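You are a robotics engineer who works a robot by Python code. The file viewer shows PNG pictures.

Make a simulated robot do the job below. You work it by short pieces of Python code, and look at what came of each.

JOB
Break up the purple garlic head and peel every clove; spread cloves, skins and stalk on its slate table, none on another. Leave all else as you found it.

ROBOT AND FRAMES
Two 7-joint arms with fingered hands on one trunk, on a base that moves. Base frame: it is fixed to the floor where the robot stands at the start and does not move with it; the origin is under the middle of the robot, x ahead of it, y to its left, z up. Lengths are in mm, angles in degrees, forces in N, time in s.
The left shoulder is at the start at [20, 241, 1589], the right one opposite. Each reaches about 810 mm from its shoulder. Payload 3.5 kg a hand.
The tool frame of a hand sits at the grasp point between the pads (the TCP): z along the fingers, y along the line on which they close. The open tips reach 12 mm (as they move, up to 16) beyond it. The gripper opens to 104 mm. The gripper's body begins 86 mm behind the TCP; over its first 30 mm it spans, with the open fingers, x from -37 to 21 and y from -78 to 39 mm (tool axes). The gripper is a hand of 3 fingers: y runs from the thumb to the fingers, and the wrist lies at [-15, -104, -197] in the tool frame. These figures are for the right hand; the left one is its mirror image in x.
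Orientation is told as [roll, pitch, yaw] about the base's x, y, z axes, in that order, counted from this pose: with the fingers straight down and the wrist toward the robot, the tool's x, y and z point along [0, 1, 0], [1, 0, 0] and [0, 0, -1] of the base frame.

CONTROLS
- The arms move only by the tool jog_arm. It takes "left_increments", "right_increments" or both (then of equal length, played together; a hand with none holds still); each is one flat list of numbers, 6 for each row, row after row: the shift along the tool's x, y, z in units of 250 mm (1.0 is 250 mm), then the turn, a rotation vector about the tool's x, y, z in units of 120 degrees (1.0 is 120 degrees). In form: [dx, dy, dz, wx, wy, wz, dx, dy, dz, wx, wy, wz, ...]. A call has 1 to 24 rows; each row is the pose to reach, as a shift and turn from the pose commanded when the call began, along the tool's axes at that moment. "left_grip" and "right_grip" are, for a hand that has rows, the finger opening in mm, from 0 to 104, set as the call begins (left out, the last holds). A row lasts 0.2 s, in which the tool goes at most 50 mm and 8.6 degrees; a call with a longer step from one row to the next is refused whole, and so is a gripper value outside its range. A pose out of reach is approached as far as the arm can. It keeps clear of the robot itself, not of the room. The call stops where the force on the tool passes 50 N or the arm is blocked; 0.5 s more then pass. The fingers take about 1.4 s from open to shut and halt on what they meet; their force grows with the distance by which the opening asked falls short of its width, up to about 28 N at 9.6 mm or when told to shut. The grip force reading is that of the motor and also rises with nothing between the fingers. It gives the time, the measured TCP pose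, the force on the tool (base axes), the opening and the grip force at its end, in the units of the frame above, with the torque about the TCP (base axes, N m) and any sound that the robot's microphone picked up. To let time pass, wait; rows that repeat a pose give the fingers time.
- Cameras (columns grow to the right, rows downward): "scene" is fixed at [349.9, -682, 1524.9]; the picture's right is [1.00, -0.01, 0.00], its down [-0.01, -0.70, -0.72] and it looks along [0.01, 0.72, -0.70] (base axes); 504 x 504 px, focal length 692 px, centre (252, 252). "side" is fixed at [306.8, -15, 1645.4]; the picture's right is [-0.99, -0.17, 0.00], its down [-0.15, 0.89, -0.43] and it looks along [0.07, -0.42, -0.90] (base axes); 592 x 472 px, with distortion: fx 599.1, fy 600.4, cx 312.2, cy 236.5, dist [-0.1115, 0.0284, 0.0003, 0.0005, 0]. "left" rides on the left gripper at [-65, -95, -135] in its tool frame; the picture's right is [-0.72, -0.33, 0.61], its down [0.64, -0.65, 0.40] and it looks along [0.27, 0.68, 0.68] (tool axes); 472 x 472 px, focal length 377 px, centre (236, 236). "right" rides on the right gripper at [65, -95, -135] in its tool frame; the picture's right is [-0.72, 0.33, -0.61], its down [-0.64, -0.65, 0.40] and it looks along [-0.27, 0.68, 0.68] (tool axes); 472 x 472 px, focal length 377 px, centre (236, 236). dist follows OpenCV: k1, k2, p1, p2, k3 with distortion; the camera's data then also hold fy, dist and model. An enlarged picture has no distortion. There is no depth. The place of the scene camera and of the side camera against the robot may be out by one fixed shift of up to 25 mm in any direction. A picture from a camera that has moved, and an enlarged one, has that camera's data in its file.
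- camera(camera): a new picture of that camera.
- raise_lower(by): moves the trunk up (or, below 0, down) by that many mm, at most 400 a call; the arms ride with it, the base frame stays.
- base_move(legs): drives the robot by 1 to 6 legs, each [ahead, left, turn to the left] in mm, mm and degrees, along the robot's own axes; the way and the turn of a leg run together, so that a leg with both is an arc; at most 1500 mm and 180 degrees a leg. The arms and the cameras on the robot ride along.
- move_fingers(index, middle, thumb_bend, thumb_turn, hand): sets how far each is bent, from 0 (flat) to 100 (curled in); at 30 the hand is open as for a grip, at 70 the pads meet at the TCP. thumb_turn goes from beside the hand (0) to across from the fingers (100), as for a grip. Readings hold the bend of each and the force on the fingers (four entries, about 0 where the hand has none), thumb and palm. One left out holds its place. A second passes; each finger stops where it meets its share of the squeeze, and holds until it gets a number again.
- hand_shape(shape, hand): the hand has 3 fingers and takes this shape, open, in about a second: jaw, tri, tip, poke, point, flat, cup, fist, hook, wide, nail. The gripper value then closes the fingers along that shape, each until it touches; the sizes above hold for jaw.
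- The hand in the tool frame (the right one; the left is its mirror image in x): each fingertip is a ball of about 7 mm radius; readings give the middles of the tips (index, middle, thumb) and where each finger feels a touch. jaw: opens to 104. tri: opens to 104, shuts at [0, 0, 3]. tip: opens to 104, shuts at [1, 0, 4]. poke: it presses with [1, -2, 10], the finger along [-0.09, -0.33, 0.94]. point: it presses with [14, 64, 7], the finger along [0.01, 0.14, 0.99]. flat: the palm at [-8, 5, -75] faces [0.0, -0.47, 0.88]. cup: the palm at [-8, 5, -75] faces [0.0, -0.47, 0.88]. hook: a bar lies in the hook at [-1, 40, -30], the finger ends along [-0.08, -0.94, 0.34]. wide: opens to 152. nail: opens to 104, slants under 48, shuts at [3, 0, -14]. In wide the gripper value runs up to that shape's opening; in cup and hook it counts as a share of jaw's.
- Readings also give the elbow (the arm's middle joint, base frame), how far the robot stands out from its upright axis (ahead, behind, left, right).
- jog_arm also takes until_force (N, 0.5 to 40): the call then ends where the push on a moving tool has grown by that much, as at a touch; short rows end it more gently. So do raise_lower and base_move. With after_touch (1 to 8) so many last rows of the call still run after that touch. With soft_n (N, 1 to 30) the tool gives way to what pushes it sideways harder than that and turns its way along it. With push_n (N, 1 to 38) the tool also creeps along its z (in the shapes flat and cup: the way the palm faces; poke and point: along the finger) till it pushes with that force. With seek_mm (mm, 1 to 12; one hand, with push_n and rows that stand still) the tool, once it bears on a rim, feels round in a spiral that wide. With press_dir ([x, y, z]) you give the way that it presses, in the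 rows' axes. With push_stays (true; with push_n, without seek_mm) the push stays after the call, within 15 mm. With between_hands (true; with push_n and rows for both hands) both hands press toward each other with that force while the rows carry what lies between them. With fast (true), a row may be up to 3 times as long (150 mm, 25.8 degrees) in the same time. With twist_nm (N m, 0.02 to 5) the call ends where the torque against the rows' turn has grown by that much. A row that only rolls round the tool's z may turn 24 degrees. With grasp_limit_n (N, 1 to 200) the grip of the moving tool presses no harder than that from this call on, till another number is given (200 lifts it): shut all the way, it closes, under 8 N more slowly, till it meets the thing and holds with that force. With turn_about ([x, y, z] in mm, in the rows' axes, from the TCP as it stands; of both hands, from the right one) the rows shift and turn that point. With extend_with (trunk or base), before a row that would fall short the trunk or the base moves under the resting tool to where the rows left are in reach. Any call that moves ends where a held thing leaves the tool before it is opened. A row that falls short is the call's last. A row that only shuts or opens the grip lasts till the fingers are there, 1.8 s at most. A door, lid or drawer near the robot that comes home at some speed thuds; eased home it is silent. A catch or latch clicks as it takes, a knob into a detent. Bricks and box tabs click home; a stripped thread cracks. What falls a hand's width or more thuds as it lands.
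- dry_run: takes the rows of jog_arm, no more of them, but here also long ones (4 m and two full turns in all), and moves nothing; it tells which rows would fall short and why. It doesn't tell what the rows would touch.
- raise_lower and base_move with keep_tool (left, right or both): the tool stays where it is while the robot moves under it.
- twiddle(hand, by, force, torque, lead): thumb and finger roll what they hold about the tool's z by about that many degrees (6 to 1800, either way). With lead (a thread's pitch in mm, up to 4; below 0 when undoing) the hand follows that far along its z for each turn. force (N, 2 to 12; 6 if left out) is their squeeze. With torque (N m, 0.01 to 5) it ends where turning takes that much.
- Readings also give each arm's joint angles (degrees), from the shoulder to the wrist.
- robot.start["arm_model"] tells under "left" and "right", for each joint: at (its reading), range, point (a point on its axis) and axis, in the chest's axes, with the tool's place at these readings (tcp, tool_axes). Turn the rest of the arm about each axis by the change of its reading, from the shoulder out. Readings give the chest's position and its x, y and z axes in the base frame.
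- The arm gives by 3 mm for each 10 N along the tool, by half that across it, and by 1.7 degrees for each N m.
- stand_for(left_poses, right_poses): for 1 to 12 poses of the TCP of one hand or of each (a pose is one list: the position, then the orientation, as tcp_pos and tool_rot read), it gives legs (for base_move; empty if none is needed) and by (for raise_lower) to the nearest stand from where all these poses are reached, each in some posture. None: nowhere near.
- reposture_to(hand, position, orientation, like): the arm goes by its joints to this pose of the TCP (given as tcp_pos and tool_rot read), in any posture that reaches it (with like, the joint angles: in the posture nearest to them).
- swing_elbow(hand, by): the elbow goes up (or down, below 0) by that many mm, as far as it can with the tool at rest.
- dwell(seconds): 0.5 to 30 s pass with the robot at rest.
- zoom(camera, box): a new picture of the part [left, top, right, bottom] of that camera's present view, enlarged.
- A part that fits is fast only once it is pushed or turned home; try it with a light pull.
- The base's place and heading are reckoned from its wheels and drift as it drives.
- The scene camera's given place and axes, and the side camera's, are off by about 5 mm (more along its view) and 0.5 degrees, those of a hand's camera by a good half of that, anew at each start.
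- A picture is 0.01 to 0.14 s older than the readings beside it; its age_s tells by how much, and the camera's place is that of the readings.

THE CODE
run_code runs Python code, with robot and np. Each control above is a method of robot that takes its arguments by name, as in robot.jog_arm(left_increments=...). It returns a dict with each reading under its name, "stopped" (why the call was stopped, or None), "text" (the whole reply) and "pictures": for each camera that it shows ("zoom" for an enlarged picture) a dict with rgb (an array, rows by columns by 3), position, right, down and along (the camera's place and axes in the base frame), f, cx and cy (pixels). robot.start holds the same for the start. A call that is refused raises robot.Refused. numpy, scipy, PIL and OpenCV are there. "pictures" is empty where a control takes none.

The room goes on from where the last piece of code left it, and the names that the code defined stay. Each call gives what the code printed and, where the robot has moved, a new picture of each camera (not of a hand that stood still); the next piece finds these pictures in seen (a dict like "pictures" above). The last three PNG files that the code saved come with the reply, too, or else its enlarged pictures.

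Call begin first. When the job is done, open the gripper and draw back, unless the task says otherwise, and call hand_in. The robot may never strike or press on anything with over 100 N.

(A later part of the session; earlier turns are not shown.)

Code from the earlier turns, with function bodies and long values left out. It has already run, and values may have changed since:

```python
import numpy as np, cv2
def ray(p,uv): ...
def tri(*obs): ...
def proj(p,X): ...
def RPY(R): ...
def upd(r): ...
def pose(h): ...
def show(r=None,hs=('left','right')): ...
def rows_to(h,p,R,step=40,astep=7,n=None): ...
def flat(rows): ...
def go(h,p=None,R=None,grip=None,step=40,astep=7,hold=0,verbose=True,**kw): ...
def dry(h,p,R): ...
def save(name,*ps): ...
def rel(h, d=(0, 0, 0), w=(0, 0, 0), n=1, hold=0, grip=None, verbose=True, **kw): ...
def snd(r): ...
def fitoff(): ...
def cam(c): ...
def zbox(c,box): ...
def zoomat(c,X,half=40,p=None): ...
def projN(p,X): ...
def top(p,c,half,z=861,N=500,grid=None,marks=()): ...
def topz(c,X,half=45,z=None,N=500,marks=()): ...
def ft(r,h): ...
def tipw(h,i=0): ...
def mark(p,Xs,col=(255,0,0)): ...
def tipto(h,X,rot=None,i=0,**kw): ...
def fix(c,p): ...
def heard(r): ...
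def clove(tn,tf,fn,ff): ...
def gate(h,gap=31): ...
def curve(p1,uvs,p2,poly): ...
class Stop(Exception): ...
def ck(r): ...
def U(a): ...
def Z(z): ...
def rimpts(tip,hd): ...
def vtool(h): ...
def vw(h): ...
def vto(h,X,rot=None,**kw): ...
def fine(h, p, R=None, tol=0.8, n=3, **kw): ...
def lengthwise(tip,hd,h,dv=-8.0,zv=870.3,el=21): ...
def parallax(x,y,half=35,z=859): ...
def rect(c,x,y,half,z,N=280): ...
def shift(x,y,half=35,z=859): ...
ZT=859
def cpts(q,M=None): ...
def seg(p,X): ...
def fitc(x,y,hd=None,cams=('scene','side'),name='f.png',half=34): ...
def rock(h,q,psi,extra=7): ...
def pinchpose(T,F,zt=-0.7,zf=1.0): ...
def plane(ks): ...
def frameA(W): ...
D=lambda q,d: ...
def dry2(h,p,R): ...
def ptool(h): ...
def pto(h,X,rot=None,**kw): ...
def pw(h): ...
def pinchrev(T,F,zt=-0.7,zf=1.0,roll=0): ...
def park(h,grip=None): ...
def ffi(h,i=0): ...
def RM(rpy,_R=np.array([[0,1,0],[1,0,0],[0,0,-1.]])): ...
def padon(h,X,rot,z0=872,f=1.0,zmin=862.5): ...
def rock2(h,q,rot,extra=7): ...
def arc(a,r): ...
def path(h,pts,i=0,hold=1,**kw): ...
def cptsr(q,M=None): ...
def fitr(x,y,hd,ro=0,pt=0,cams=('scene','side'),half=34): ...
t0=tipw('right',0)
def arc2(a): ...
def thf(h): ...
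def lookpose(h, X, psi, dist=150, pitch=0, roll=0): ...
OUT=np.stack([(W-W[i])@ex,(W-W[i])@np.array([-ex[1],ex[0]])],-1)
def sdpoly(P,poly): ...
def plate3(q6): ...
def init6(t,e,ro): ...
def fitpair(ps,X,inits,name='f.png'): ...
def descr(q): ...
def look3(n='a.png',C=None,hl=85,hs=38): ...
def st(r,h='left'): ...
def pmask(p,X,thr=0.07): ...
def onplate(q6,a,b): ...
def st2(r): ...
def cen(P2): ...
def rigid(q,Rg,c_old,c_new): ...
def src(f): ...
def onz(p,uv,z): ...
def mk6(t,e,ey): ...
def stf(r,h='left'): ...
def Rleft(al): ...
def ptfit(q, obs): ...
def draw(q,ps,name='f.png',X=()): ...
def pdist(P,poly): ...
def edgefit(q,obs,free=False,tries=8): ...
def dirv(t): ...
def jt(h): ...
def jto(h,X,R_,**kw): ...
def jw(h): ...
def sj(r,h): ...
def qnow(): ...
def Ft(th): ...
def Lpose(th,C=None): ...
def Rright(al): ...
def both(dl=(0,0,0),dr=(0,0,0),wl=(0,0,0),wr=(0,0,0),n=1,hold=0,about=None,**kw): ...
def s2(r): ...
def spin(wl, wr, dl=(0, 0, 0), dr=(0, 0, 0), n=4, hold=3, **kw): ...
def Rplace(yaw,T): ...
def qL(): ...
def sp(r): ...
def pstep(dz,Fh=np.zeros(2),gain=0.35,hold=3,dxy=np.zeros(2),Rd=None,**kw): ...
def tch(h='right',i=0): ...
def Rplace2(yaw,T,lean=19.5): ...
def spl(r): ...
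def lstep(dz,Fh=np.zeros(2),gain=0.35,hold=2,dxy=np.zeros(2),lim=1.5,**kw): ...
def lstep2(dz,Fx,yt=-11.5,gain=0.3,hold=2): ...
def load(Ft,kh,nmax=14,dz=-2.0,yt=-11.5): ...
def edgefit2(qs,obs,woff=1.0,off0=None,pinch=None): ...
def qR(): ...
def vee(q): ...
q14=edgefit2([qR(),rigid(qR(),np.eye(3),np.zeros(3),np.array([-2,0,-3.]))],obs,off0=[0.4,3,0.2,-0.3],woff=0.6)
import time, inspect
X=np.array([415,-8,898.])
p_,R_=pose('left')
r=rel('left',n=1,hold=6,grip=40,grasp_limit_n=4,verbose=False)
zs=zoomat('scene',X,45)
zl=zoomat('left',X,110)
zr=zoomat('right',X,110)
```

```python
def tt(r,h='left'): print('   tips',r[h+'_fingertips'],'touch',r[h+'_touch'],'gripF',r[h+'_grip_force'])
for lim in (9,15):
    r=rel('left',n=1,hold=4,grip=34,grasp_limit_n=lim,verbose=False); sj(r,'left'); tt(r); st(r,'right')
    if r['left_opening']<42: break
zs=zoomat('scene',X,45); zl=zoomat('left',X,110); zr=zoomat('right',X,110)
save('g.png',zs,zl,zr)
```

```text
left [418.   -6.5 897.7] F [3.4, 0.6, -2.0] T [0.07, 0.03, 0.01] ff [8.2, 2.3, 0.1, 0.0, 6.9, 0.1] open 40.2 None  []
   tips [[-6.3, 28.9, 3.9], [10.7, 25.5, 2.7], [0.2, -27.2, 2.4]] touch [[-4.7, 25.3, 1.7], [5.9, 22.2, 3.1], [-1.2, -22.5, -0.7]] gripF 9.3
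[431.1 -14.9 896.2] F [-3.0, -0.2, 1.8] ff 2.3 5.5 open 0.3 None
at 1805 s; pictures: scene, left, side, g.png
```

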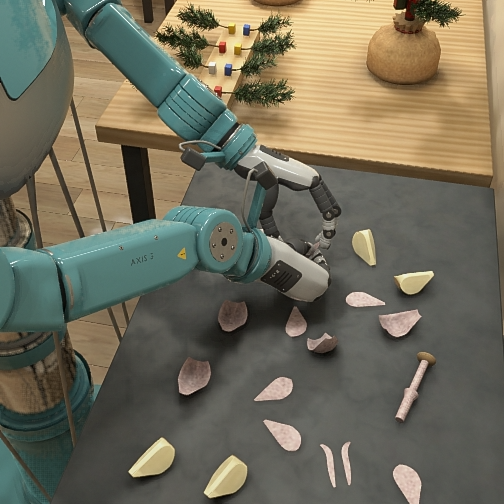

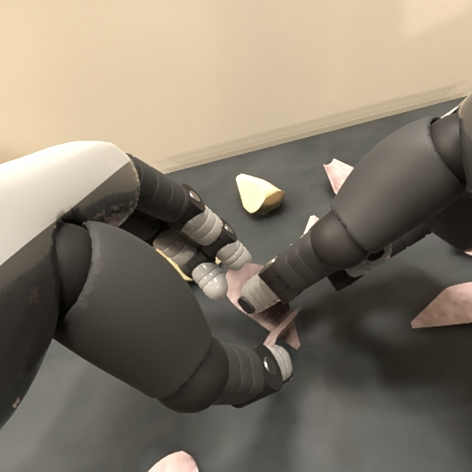

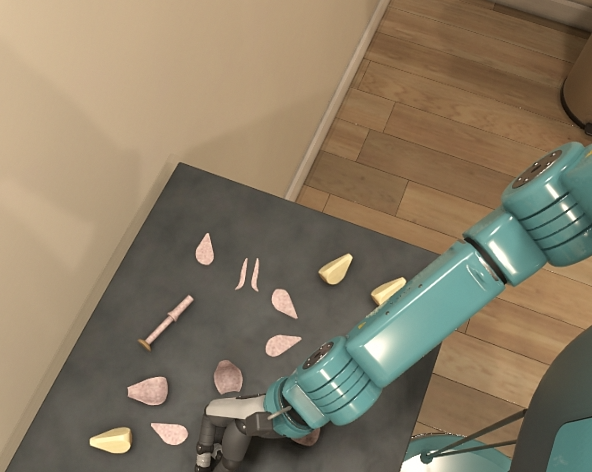

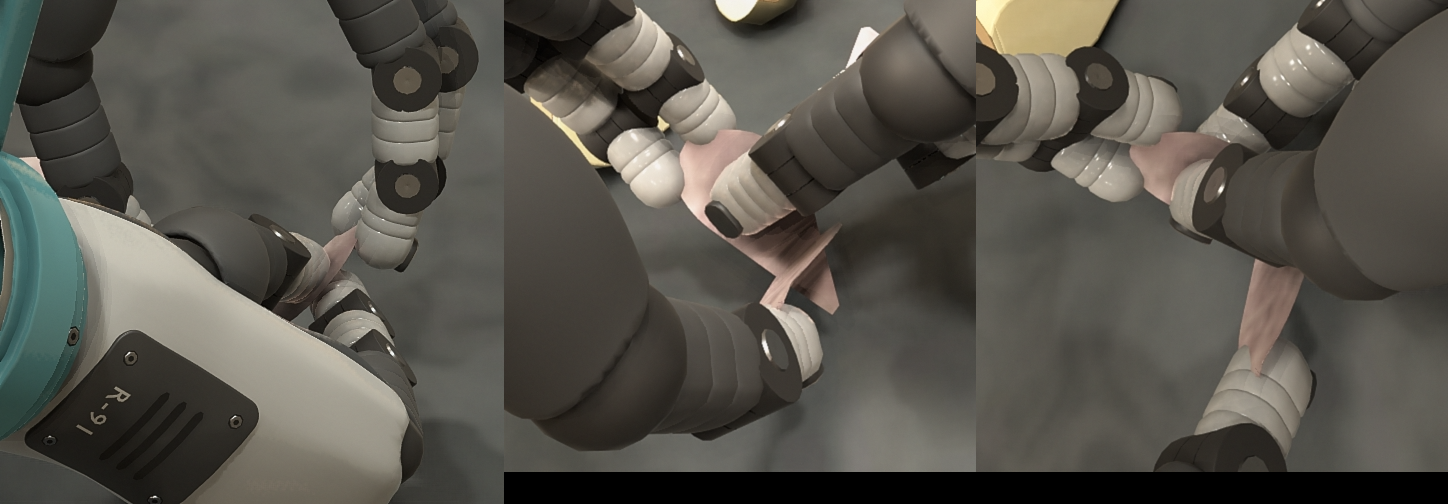

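```python
p_,R_=pose('left')
r=rel('left',d=R_[:,1]*1.0,n=1,hold=3,grip=30,grasp_limit_n=15,verbose=False); sj(r,'left'); tt(r); st(r,'right')
zs=zoomat('scene',X,45); zl=zoomat('left',X,110); zr=zoomat('right',X,110)
save('g.png',zs,zl,zr)
```

```text
left [419.   -7.  897.1] F [2.3, -0.5, -4.1] T [0.0, 0.01, 0.04] ff [12.5, 3.0, 0.0, 0.1, 12.4, 0.0] open 38.6 None  []
   tips [[-6.3, 28.9, 3.9], [11.4, 23.0, 2.9], [-0.3, -26.4, 3.1]] touch [[-5.1, 24.4, 1.5], [7.0, 20.3, 5.4], [-1.1, -22.7, -2.1]] gripF 14.7
[431.8 -14.9 896.5] F [-1.0, 0.9, 1.8] ff 2.5 5.3 open 0.3 None
at 1806 s; pictures: scene, side, g.png
```

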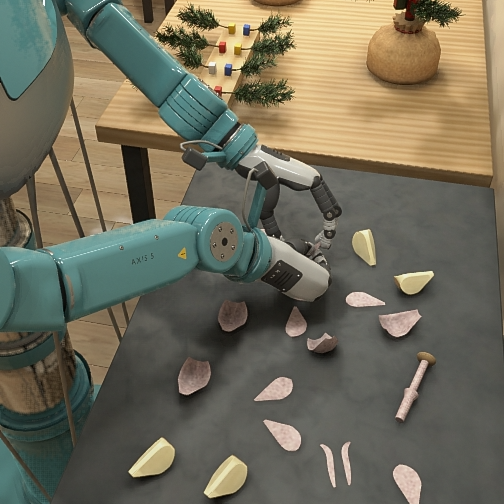

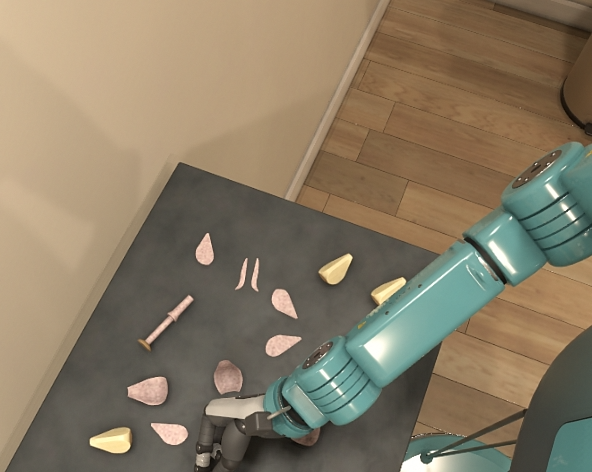

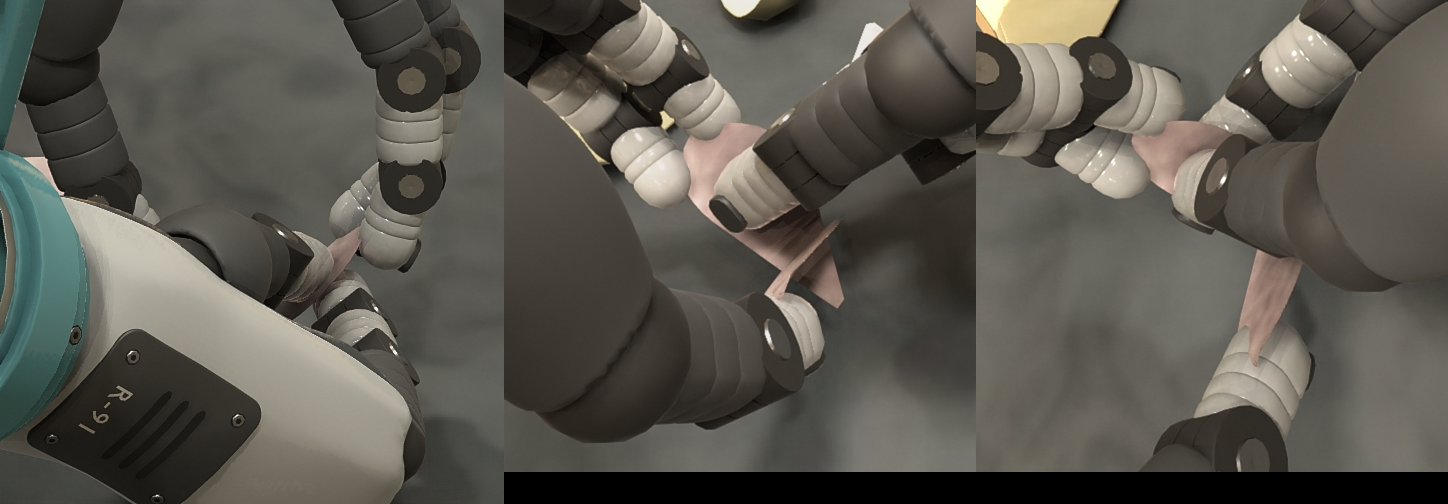

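```python
q15=fitpair([zl,zr,zs],X,[q14])
print(q15)
```

```text
(ps, X, inits, name='f.png')
rms 1.7 offs [ 0.1 -0.  -1.1 -0.8]
P tip [410.6 -23.1 870.3] ex [0.65, 0.32, 0.69] ey [0.08, 0.87, -0.48] n [-0.76, 0.36, 0.54] zmin 870.1 zmax 906.7 cross at 16.6 [421.4 -17.8 881.8] seam in plate [0.19, -0.98, 0.0]
Q tip [428.2 -21.8 878.3] ex [-0.76, 0.15, 0.63] ey [-0.22, 0.86, -0.47] n [-0.61, -0.5, -0.62] zmin 878.1 zmax 911.9 cross at 8.7 [421.6 -20.5 883.8] seam in plate [0.23, -0.97, -0.0]
seam dir [0.04, -0.8, 0.6] angle 87.21308189880017
[410.6 -23.1 870.3  -0.5  -0.9   0.1 428.2 -21.8 878.3   0.1  -2.3   0.7   0.1  -0.   -1.1  -0.8]
at 1806 s; pictures: f.png
```

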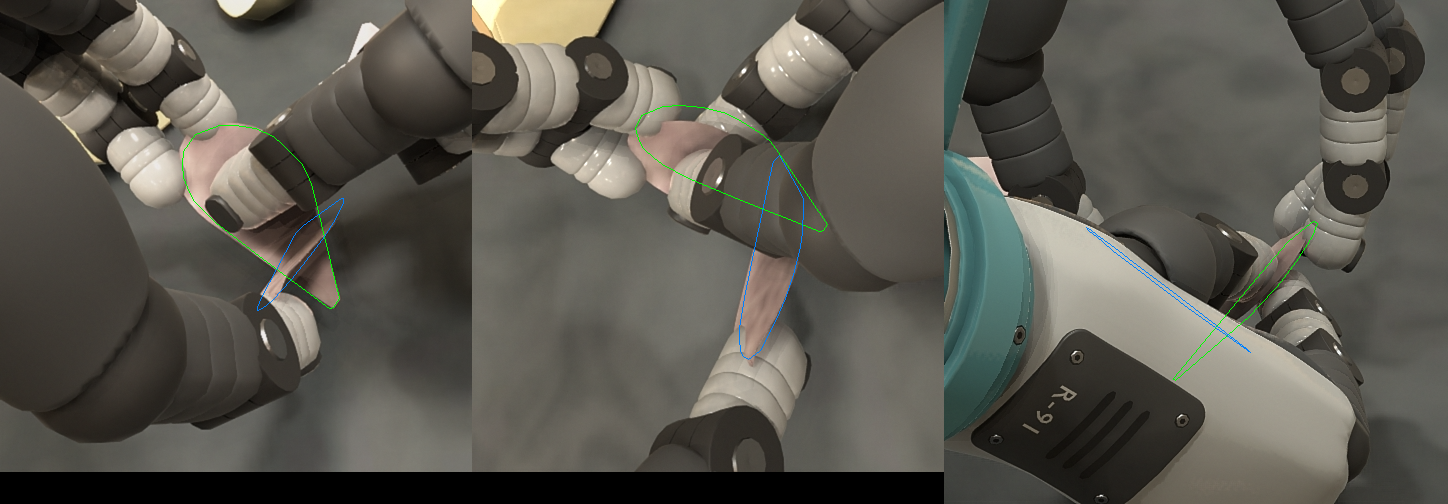

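```python
r=rel('right',n=1,hold=1,grip=0,grasp_limit_n=7,verbose=False); st(r,'right')
r=rel('left',n=1,hold=2,grip=28,grasp_limit_n=21,verbose=False); sj(r,'left'); tt(r); st(r,'right')
zs=zoomat('scene',X,45); zl=zoomat('left',X,110); zr=zoomat('right',X,110)
save('g.png',zs,zl,zr)
```

```text
[432.6 -15.  897.4] F [-1.2, 0.7, 2.5] ff 6.3 9.0 open 0.3 None 
left [417.1  -6.5 896.5] F [-0.6, -0.6, 1.1] T [-0.03, -0.04, -0.01] ff [6.4, 2.0, 0.0, 0.1, 0.6, 0.0] open 25.6 None  []
   tips [[-5.6, 20.8, 5.4], [10.6, 21.5, 4.9], [1.3, -24.3, 4.8]] touch [[-4.6, 22.9, 10.0], [6.5, 22.8, 10.8], [-0.1, -20.2, -5.8]] gripF 0.1
[433.2 -15.9 894.2] F [0.1, -0.6, -0.8] ff 7.5 6.9 open 0.3 None
at 1813 s; pictures: scene, left, side, g.png
```

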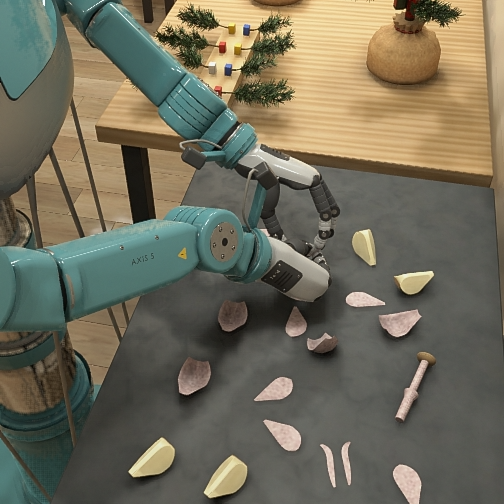

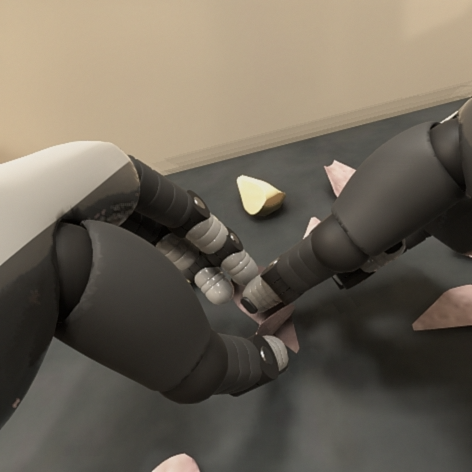

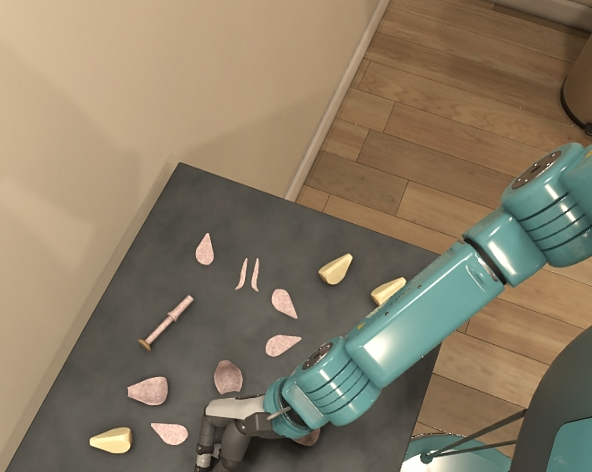

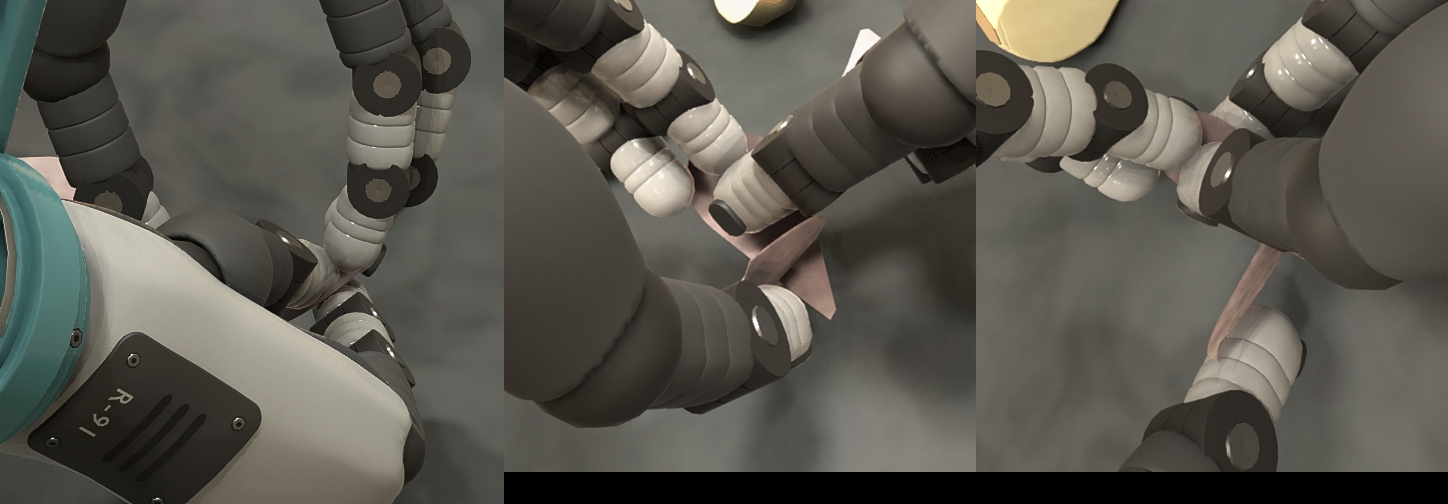

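```python
p_,R_=pose('left')
r=rel('left',d=-R_[:,2]*5-R_[:,1]*4,n=2,hold=3,grip=70,grasp_limit_n=200,verbose=False); sj(r,'left'); tt(r); st(r,'right')
r=rel('left',d=-R_[:,2]*35,n=4,hold=1,verbose=False); sj(r,'left'); st(r,'right')
r=rel('right',n=1,hold=1,grip=0,grasp_limit_n=4,verbose=False); st(r,'right')
t0=time.time(); r=upd(robot.dwell(seconds=10)); print('wall for 10 s',time.time()-t0)
zs=zoomat('scene',X,45); zl=zoomat('left',X,110); zr=zoomat('right',X,110)
save('g.png',zs,zl,zr)
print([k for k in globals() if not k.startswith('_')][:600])
```

```text
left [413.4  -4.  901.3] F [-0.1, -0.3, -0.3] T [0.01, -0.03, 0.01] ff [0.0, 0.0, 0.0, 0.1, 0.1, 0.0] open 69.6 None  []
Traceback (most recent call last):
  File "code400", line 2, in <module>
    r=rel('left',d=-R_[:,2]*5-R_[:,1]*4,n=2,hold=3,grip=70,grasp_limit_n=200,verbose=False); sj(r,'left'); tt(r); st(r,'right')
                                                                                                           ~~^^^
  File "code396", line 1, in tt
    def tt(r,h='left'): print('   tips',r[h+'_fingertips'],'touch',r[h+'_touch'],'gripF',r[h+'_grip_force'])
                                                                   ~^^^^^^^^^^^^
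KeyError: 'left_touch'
at 1815 s; pictures: scene, left, side
```

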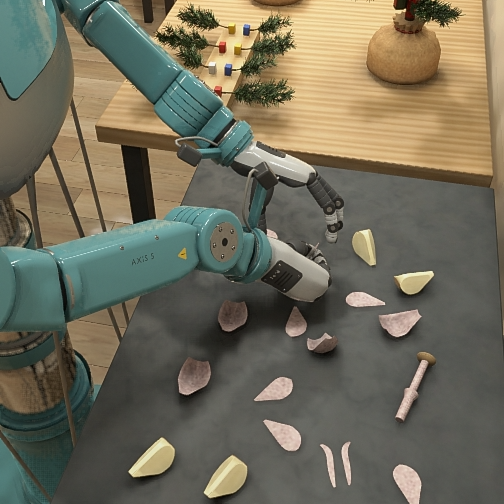

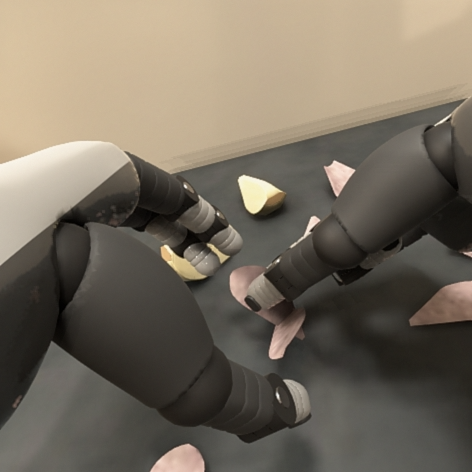

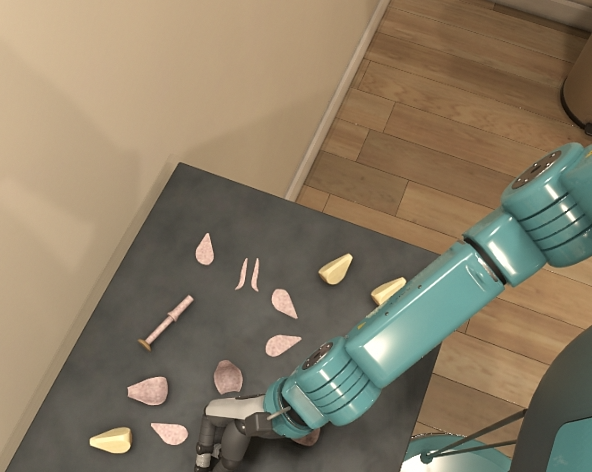

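```python
def tt(r,h='left'): print('   tips',r[h+'_fingertips'],'touch',r.get(h+'_touch'),'gripF',r[h+'_grip_force'])
p_,R_=pose('left')
r=rel('left',d=-R_[:,2]*35,n=4,hold=1,verbose=False); sj(r,'left'); st(r,'right')
r=rel('right',n=1,hold=1,grip=0,grasp_limit_n=4,verbose=False); st(r,'right')
t0=time.time(); r=upd(robot.dwell(seconds=10)); print('wall for 10 s',time.time()-t0)
zs=zoomat('scene',X,45); zl=zoomat('left',X,90); zr=zoomat('right',X,110)
save('g.png',zs,zl,zr)
```

```text
left [405.6  14.  931.1] F [0.5, 0.3, -0.6] T [-0.01, -0.01, -0.02] ff [0.0, 0.0, 0.0, 0.1, 0.1, 0.0] open 69.6 None  []
[432.3 -16.2 895.1] F [-0.1, -0.1, -0.7] ff 6.7 6.7 open 0.3 None 
[432.7 -14.9 894.8] F [-0.6, 0.1, 0.1] ff 5.2 5.2 open 0.3 None 
wall for 10 s 8.719795227050781
at 1827 s; pictures: scene, left, side, g.png
```

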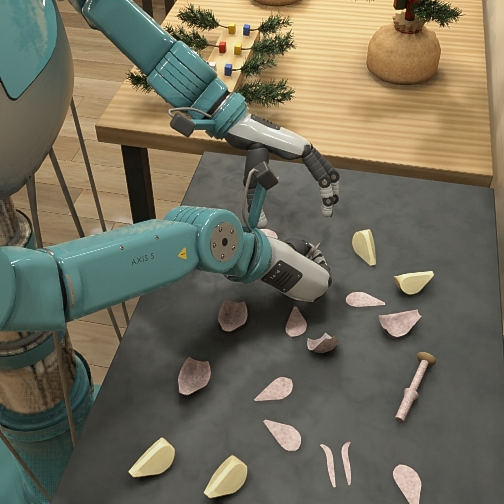

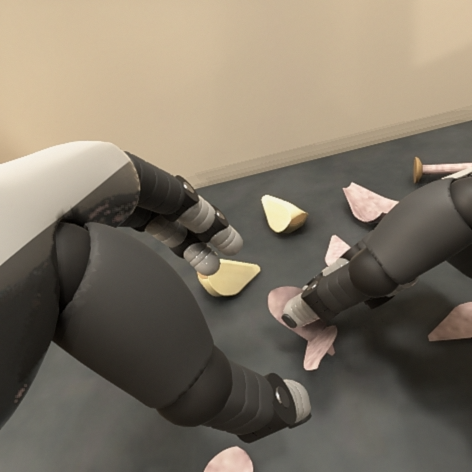

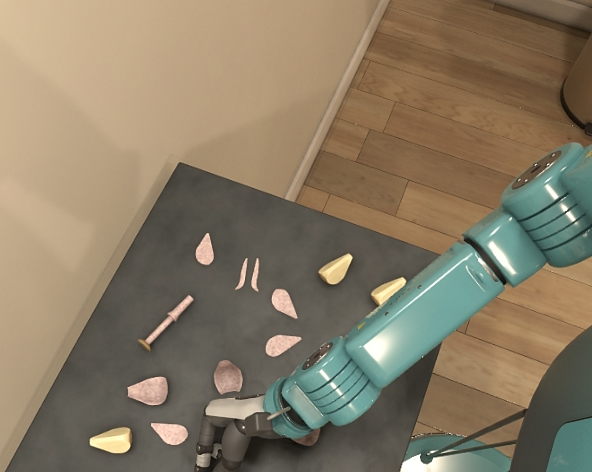

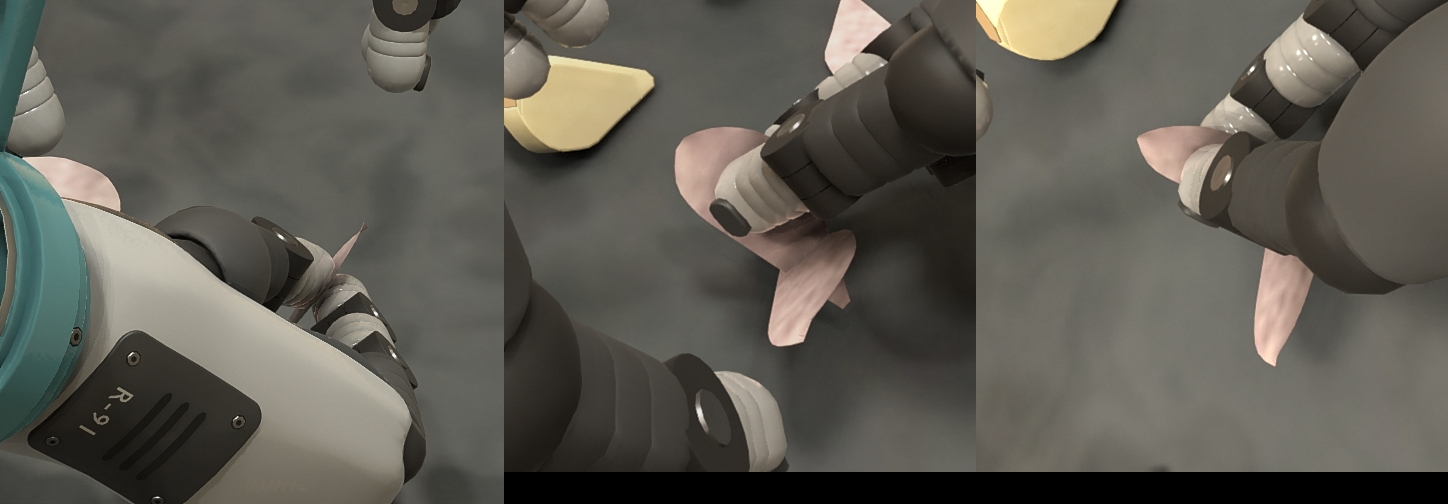

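```python
import linecache
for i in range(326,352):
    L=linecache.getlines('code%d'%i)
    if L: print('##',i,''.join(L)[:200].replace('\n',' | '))
print(OUT.round(1).tolist())
for nm in ['q10','q11','q12']:
    if nm in globals(): print(nm); descr(globals()[nm])
```

```text
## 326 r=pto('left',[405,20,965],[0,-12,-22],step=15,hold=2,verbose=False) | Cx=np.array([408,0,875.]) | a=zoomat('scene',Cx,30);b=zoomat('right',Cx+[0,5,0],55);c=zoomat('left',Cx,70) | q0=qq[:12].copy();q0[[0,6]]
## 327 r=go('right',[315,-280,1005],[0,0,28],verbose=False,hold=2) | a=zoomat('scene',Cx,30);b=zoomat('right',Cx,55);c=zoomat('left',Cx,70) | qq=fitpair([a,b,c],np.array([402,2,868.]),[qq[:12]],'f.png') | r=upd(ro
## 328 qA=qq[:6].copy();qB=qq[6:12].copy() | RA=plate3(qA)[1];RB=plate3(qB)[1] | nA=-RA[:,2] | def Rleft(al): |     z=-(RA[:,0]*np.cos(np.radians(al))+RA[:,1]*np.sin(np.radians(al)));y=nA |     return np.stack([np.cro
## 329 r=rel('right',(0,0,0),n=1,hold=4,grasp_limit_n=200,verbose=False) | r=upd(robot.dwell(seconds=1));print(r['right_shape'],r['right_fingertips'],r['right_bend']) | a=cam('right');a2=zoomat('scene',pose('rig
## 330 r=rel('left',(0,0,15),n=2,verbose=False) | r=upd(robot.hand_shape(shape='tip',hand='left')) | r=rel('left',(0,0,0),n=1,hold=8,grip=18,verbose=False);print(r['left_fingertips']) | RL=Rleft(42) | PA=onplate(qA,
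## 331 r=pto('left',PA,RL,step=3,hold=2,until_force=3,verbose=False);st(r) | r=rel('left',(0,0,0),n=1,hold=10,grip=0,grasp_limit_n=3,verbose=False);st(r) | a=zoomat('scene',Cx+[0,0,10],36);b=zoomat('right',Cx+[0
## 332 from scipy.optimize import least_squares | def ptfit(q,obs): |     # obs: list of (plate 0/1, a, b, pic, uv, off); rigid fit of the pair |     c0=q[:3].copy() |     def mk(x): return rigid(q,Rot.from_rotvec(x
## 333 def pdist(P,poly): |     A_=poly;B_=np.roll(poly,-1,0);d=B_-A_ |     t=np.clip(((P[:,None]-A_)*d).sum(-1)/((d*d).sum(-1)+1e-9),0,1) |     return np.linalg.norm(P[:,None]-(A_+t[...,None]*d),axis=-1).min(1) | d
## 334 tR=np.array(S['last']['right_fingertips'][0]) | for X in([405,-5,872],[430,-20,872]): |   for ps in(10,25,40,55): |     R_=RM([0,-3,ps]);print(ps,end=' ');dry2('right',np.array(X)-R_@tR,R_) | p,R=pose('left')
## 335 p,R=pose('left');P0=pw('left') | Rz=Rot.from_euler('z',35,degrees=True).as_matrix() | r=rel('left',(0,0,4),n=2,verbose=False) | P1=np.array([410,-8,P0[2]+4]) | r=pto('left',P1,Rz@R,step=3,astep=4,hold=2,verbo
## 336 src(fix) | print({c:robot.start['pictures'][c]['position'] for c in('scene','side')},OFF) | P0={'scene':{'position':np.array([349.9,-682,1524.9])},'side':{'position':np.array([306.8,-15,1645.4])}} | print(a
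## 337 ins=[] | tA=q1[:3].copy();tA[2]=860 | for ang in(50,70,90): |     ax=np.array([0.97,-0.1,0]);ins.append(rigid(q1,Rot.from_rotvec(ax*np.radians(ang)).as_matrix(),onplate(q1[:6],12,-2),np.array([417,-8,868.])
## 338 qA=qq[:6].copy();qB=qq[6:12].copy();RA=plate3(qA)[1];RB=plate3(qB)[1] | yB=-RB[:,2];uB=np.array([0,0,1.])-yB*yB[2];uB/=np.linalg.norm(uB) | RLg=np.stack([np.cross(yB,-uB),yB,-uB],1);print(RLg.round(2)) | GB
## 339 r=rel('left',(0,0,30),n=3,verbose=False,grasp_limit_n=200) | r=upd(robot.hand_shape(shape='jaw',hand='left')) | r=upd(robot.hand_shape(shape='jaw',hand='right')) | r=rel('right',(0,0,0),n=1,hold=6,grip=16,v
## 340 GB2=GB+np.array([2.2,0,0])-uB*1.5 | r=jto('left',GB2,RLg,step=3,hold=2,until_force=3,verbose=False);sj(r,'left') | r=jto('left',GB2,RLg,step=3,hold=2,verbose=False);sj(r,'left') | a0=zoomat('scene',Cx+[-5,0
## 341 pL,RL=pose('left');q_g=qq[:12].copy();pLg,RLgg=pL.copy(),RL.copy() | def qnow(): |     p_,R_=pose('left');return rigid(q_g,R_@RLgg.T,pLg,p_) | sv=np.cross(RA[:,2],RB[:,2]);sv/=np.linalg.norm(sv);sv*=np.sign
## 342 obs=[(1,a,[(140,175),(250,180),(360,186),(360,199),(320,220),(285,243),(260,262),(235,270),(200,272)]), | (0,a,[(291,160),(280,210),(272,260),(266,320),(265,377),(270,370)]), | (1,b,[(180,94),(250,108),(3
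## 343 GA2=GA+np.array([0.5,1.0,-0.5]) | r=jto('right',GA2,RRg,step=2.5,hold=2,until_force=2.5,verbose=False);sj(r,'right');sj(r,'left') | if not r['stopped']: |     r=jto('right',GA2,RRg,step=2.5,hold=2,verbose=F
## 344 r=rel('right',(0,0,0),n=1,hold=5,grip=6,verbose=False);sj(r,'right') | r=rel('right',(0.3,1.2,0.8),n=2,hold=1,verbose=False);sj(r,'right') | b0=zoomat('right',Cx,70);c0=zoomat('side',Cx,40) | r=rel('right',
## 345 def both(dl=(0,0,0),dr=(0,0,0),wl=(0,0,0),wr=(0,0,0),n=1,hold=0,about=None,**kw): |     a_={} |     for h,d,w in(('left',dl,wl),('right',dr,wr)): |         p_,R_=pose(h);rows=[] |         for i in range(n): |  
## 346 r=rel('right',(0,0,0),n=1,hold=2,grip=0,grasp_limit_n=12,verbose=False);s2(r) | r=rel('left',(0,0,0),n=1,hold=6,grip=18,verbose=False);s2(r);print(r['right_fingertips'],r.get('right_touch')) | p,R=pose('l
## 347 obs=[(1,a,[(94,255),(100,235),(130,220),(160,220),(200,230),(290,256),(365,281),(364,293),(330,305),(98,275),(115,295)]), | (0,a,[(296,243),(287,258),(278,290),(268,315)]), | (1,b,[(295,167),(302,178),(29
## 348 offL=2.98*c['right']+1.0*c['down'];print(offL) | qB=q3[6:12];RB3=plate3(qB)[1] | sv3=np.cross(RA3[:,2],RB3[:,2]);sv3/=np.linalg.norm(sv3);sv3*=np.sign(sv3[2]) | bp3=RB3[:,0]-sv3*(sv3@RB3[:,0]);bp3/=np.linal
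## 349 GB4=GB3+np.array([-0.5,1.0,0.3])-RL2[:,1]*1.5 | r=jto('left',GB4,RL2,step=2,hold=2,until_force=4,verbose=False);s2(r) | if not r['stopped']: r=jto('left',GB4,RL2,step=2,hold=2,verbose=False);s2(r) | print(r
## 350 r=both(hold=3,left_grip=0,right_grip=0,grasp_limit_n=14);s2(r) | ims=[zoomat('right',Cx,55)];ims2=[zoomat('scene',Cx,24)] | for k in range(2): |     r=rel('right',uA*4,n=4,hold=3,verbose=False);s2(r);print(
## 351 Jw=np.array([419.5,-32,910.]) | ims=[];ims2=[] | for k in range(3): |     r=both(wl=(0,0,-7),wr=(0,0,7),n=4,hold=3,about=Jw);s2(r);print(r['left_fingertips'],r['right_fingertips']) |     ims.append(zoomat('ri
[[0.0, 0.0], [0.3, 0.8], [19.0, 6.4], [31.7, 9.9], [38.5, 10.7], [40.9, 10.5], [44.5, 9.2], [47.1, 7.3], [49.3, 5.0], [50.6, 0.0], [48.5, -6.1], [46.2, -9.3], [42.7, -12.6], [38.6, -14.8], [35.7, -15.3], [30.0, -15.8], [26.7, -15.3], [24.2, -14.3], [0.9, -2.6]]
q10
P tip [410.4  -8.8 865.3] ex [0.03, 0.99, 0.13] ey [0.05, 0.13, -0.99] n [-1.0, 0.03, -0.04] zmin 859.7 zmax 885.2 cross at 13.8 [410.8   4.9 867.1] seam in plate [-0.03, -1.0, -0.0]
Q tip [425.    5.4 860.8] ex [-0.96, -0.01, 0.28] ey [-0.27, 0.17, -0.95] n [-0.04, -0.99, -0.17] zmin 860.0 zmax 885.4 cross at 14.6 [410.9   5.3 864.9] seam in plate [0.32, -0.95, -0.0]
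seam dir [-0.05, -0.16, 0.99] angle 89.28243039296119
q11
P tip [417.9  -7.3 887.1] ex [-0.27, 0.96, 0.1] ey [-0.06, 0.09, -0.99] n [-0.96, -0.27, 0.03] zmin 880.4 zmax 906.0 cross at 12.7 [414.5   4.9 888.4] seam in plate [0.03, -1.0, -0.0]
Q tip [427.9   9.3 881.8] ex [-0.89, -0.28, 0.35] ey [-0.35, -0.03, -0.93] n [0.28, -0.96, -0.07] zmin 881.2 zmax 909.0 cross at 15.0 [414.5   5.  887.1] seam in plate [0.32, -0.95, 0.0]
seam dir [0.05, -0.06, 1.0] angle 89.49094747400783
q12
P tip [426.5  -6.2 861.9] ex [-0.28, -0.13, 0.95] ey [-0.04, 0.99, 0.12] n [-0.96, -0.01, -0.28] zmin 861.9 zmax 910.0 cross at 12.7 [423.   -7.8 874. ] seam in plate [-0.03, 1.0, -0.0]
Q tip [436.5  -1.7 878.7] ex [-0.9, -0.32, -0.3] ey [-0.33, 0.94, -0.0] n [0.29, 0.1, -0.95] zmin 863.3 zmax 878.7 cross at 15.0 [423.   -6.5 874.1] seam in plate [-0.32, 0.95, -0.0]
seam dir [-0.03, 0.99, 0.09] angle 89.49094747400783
at 1827 s; pictures: none, as the robot has not moved
```

```python
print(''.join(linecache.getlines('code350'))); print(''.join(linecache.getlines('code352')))
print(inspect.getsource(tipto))
r=go('left',[430,90,990],[0,0,-30],step=20,verbose=False)
r=upd(robot.hand_shape(shape='poke',hand='left'))
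print(r['left_fingertips'])
r=tipto('left',[440,110,885],[0,0,-30],step=15,hold=1,verbose=False);print(tipw('left'),r['stopped'])
save('g.png',zoomat('scene',np.array([440,110,870.]),60))
```

```text
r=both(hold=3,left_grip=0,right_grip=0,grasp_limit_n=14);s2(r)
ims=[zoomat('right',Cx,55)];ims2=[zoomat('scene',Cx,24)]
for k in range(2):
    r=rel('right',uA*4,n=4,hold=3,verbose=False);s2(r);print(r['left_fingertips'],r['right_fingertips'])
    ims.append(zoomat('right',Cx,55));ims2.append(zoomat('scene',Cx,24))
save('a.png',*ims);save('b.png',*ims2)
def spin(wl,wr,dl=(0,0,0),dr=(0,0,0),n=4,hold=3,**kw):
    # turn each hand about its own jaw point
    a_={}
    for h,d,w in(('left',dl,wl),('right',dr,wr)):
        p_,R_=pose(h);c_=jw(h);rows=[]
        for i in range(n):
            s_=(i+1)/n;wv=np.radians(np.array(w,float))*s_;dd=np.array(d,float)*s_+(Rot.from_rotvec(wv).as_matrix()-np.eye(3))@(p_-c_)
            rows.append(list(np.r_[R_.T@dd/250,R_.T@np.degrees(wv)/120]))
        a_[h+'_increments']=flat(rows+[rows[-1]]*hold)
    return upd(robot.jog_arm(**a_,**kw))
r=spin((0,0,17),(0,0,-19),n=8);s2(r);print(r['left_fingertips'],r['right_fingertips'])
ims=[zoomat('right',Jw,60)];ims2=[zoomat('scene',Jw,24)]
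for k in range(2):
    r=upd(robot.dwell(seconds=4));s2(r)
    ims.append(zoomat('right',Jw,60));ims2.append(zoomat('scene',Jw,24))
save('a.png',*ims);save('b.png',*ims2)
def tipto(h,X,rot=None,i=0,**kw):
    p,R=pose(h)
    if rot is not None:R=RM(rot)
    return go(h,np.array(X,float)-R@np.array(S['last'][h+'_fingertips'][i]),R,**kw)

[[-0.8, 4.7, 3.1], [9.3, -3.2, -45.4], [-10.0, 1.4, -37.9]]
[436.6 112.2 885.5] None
at 1832 s; pictures: scene, left, side, g.png
```

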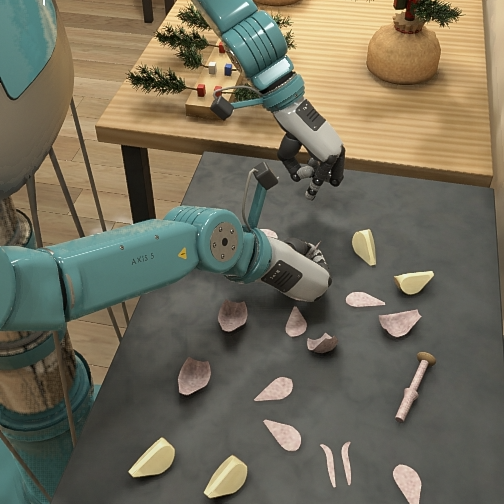

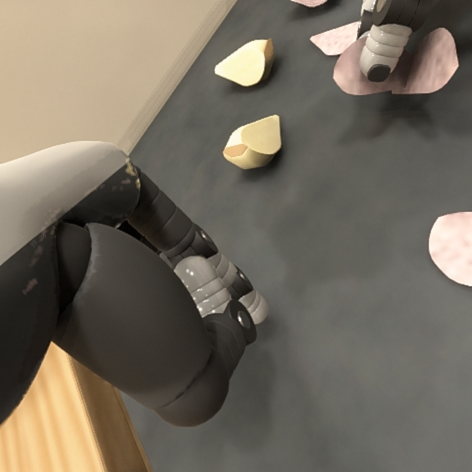

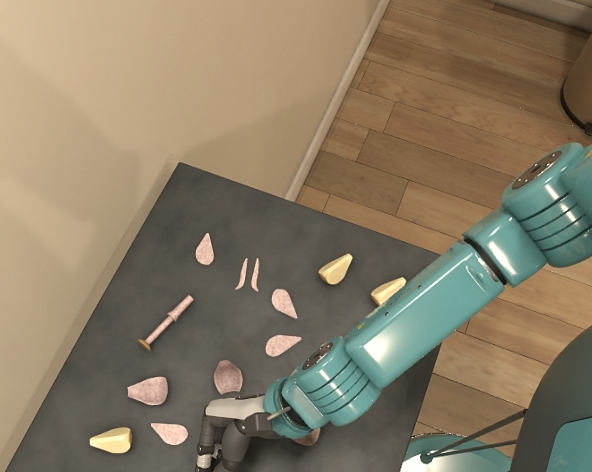

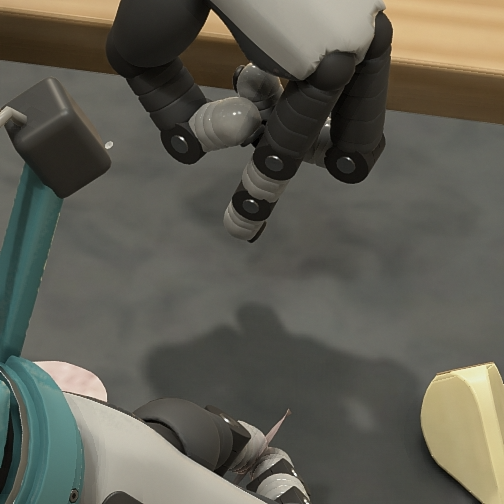

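```python
r=rel('left',(0,0,-25),n=20,until_force=3,verbose=False);print(tipw('left'),r['left_wrist_force'],r['stopped'][:40])
r=rel('left',(0,0,-3),n=3,hold=3,verbose=False);print(tipw('left'),r['left_wrist_force'],r['left_mean force'])
r=upd(robot.dwell(seconds=2));print('t0',r['left_mean force'],tipw('left'))
r=rel('left',(0,3,-0.0),n=2,hold=2,verbose=False);print(tipw('left'),r['left_wrist_force'],r['left_mean force'])
for k in range(7):
    r=upd(robot.dwell(seconds=1 if k<3 else 5));print(r['t'],r['left_mean force'],tipw('left').round(2).tolist())
r=rel('left',(0,0,25),n=5,verbose=False)
```

```text
[436.  109.9 867.6] [-1.1, 0.2, 1.0] stopped in row 17 (left hand): the force
[437.1 111.4 868.4] [0.4, 0.3, 5.4] [0.27, 0.26, 5.73]
t0 [1.02, -0.11, 3.07] [428.4 114.2 869.7]
[429.7 117.9 868.2] [-1.0, -0.4, 2.9] [-0.07, -0.87, 2.8]
1841.9 [-1.11, -1.0, 3.19] [430.09, 117.96, 868.2]
1842.9 [-0.12, -0.74, 2.57] [427.89, 117.8, 869.81]
1843.9 [0.47, 0.1, 0.83] [425.84, 118.09, 868.01]
1848.9 [-2.13, 0.72, 6.54] [438.01, 114.34, 867.51]
1853.9 [0.14, 0.01, 6.28] [435.83, 114.93, 867.0]
1858.9 [-0.55, 0.04, 3.97] [433.63, 115.19, 867.2]
1863.9 [-0.97, 0.41, 5.62] [433.13, 115.39, 867.0]
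at 1865 s; pictures: scene, left, side
```

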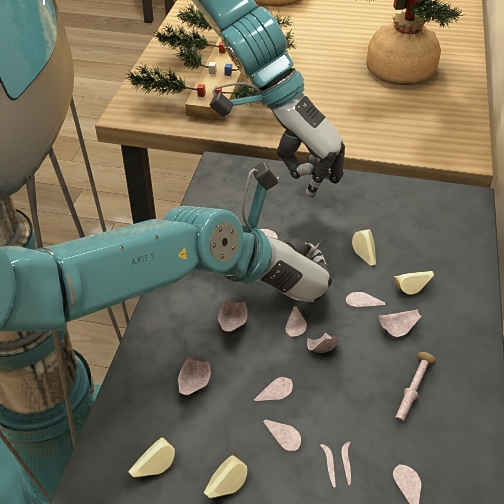

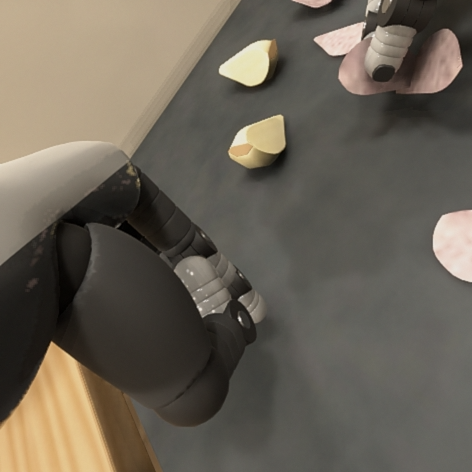

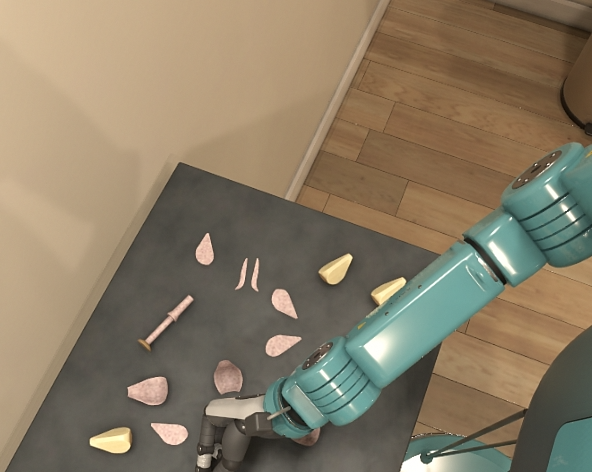

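```python
r=rel('left',(0,0,25),n=3,verbose=False)
r=upd(robot.hand_shape(shape='point',hand='left'))
r=upd(robot.dwell(seconds=1));print(r['left_fingertips'])
r=tipto('left',[460,100,885],[0,0,-30],step=15,hold=1,verbose=False);print(tipw('left'),r['stopped'])
r=rel('left',(0,0,-25),n=20,until_force=3,verbose=False);print(tipw('left'),r['left_wrist_force'],r['stopped'][:40])
r=rel('left',(0,0,-4),n=3,hold=3,verbose=False);print(tipw('left'),r['left_wrist_force'],r['left_mean force'])
r=upd(robot.dwell(seconds=2));print('t0',r['left_mean force'],tipw('left'))
r=rel('left',(1.5,2.6,-0.0),n=2,hold=2,verbose=False);print(tipw('left'),r['left_wrist_force'],r['left_mean force'])
for k in range(7):
    r=upd(robot.dwell(seconds=1 if k<3 else 5));print(r['t'],r['left_mean force'],tipw('left').round(2).tolist())
r=rel('left',(0,0,25),n=5,verbose=False)
```

```text
[[-13.7, 63.6, -0.1], [10.1, -7.2, -57.7], [-17.9, 31.2, -26.5]]
[458.4 101.2 886.6] None
[460.3 100.4 865.2] [0.1, 0.3, 1.5] stopped in row 20 (left hand): the force
[460.6  98.4 864.3] [0.9, 0.8, 6.5] [-0.75, 0.63, 5.73]
t0 [0.33, 0.25, 5.56] [460.8  98.3 864.6]
[460.4 101.4 865.3] [0.2, -1.8, 5.1] [-0.59, -1.28, 4.57]
1880.1 [-0.01, -1.72, 4.8] [460.87, 100.34, 865.07]
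1881.1 [-0.14, -1.58, 5.34] [460.87, 100.34, 864.97]
1882.1 [-0.34, -1.52, 4.99] [460.77, 100.24, 865.07]
1887.1 [-0.46, -1.62, 5.11] [460.87, 100.54, 864.87]
1892.1 [-0.33, -1.38, 5.09] [460.14, 101.45, 865.26]
1897.1 [-0.11, -0.98, 5.11] [460.43, 102.21, 865.07]
1902.1 [-0.15, -0.9, 5.18] [462.09, 101.73, 865.43]
at 1903 s; pictures: scene, left, side
```

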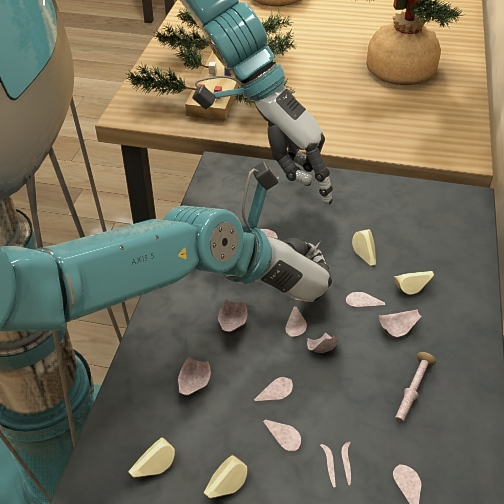

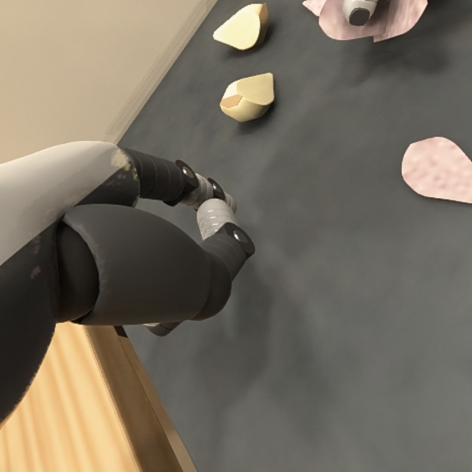

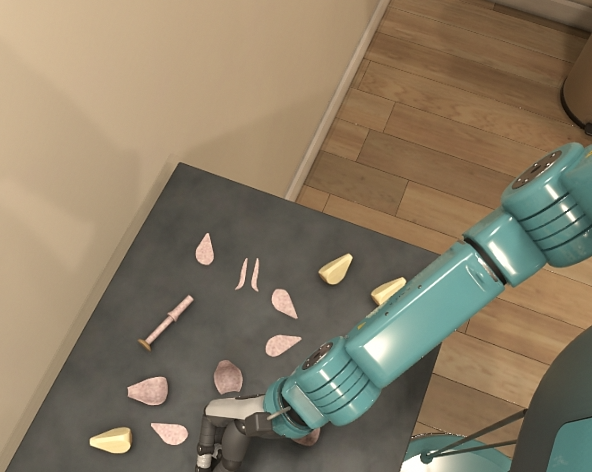

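```python
def rect(p,c,half=34,res=0.1,z=ZT+1):
    xs=np.arange(-half,half,res);Xg,Yg=np.meshgrid(c[0]+xs,c[1]-xs)
    P=np.stack([Xg,Yg,np.full_like(Xg,z)],-1)-p['position']
    d=P@p['along'];u=p['cx']+p['f']*(P@p['right'])/d;v=p['cy']+p['f']*(P@p['down'])/d
    return cv2.remap(p['rgb'],u.astype('f4'),v.astype('f4'),cv2.INTER_CUBIC)
ims=[]
for c in [(384,-265),(378,-204)]:
    z=zoomat('scene',np.array([c[0],c[1],ZT]),30);ims.append(rect(z,c))
save('a.png',*ims)
ims=[]
for c in [(440,-298),(508,20)]:
    z=zoomat('scene',np.array([c[0],c[1],ZT+4]),32);ims.append(z)
z=zoomat('left',np.array([508,20,ZT+8]),40);ims.append(z)
save('b.png',*ims)
```

```text
at 1903 s; pictures: a.png, b.png
```

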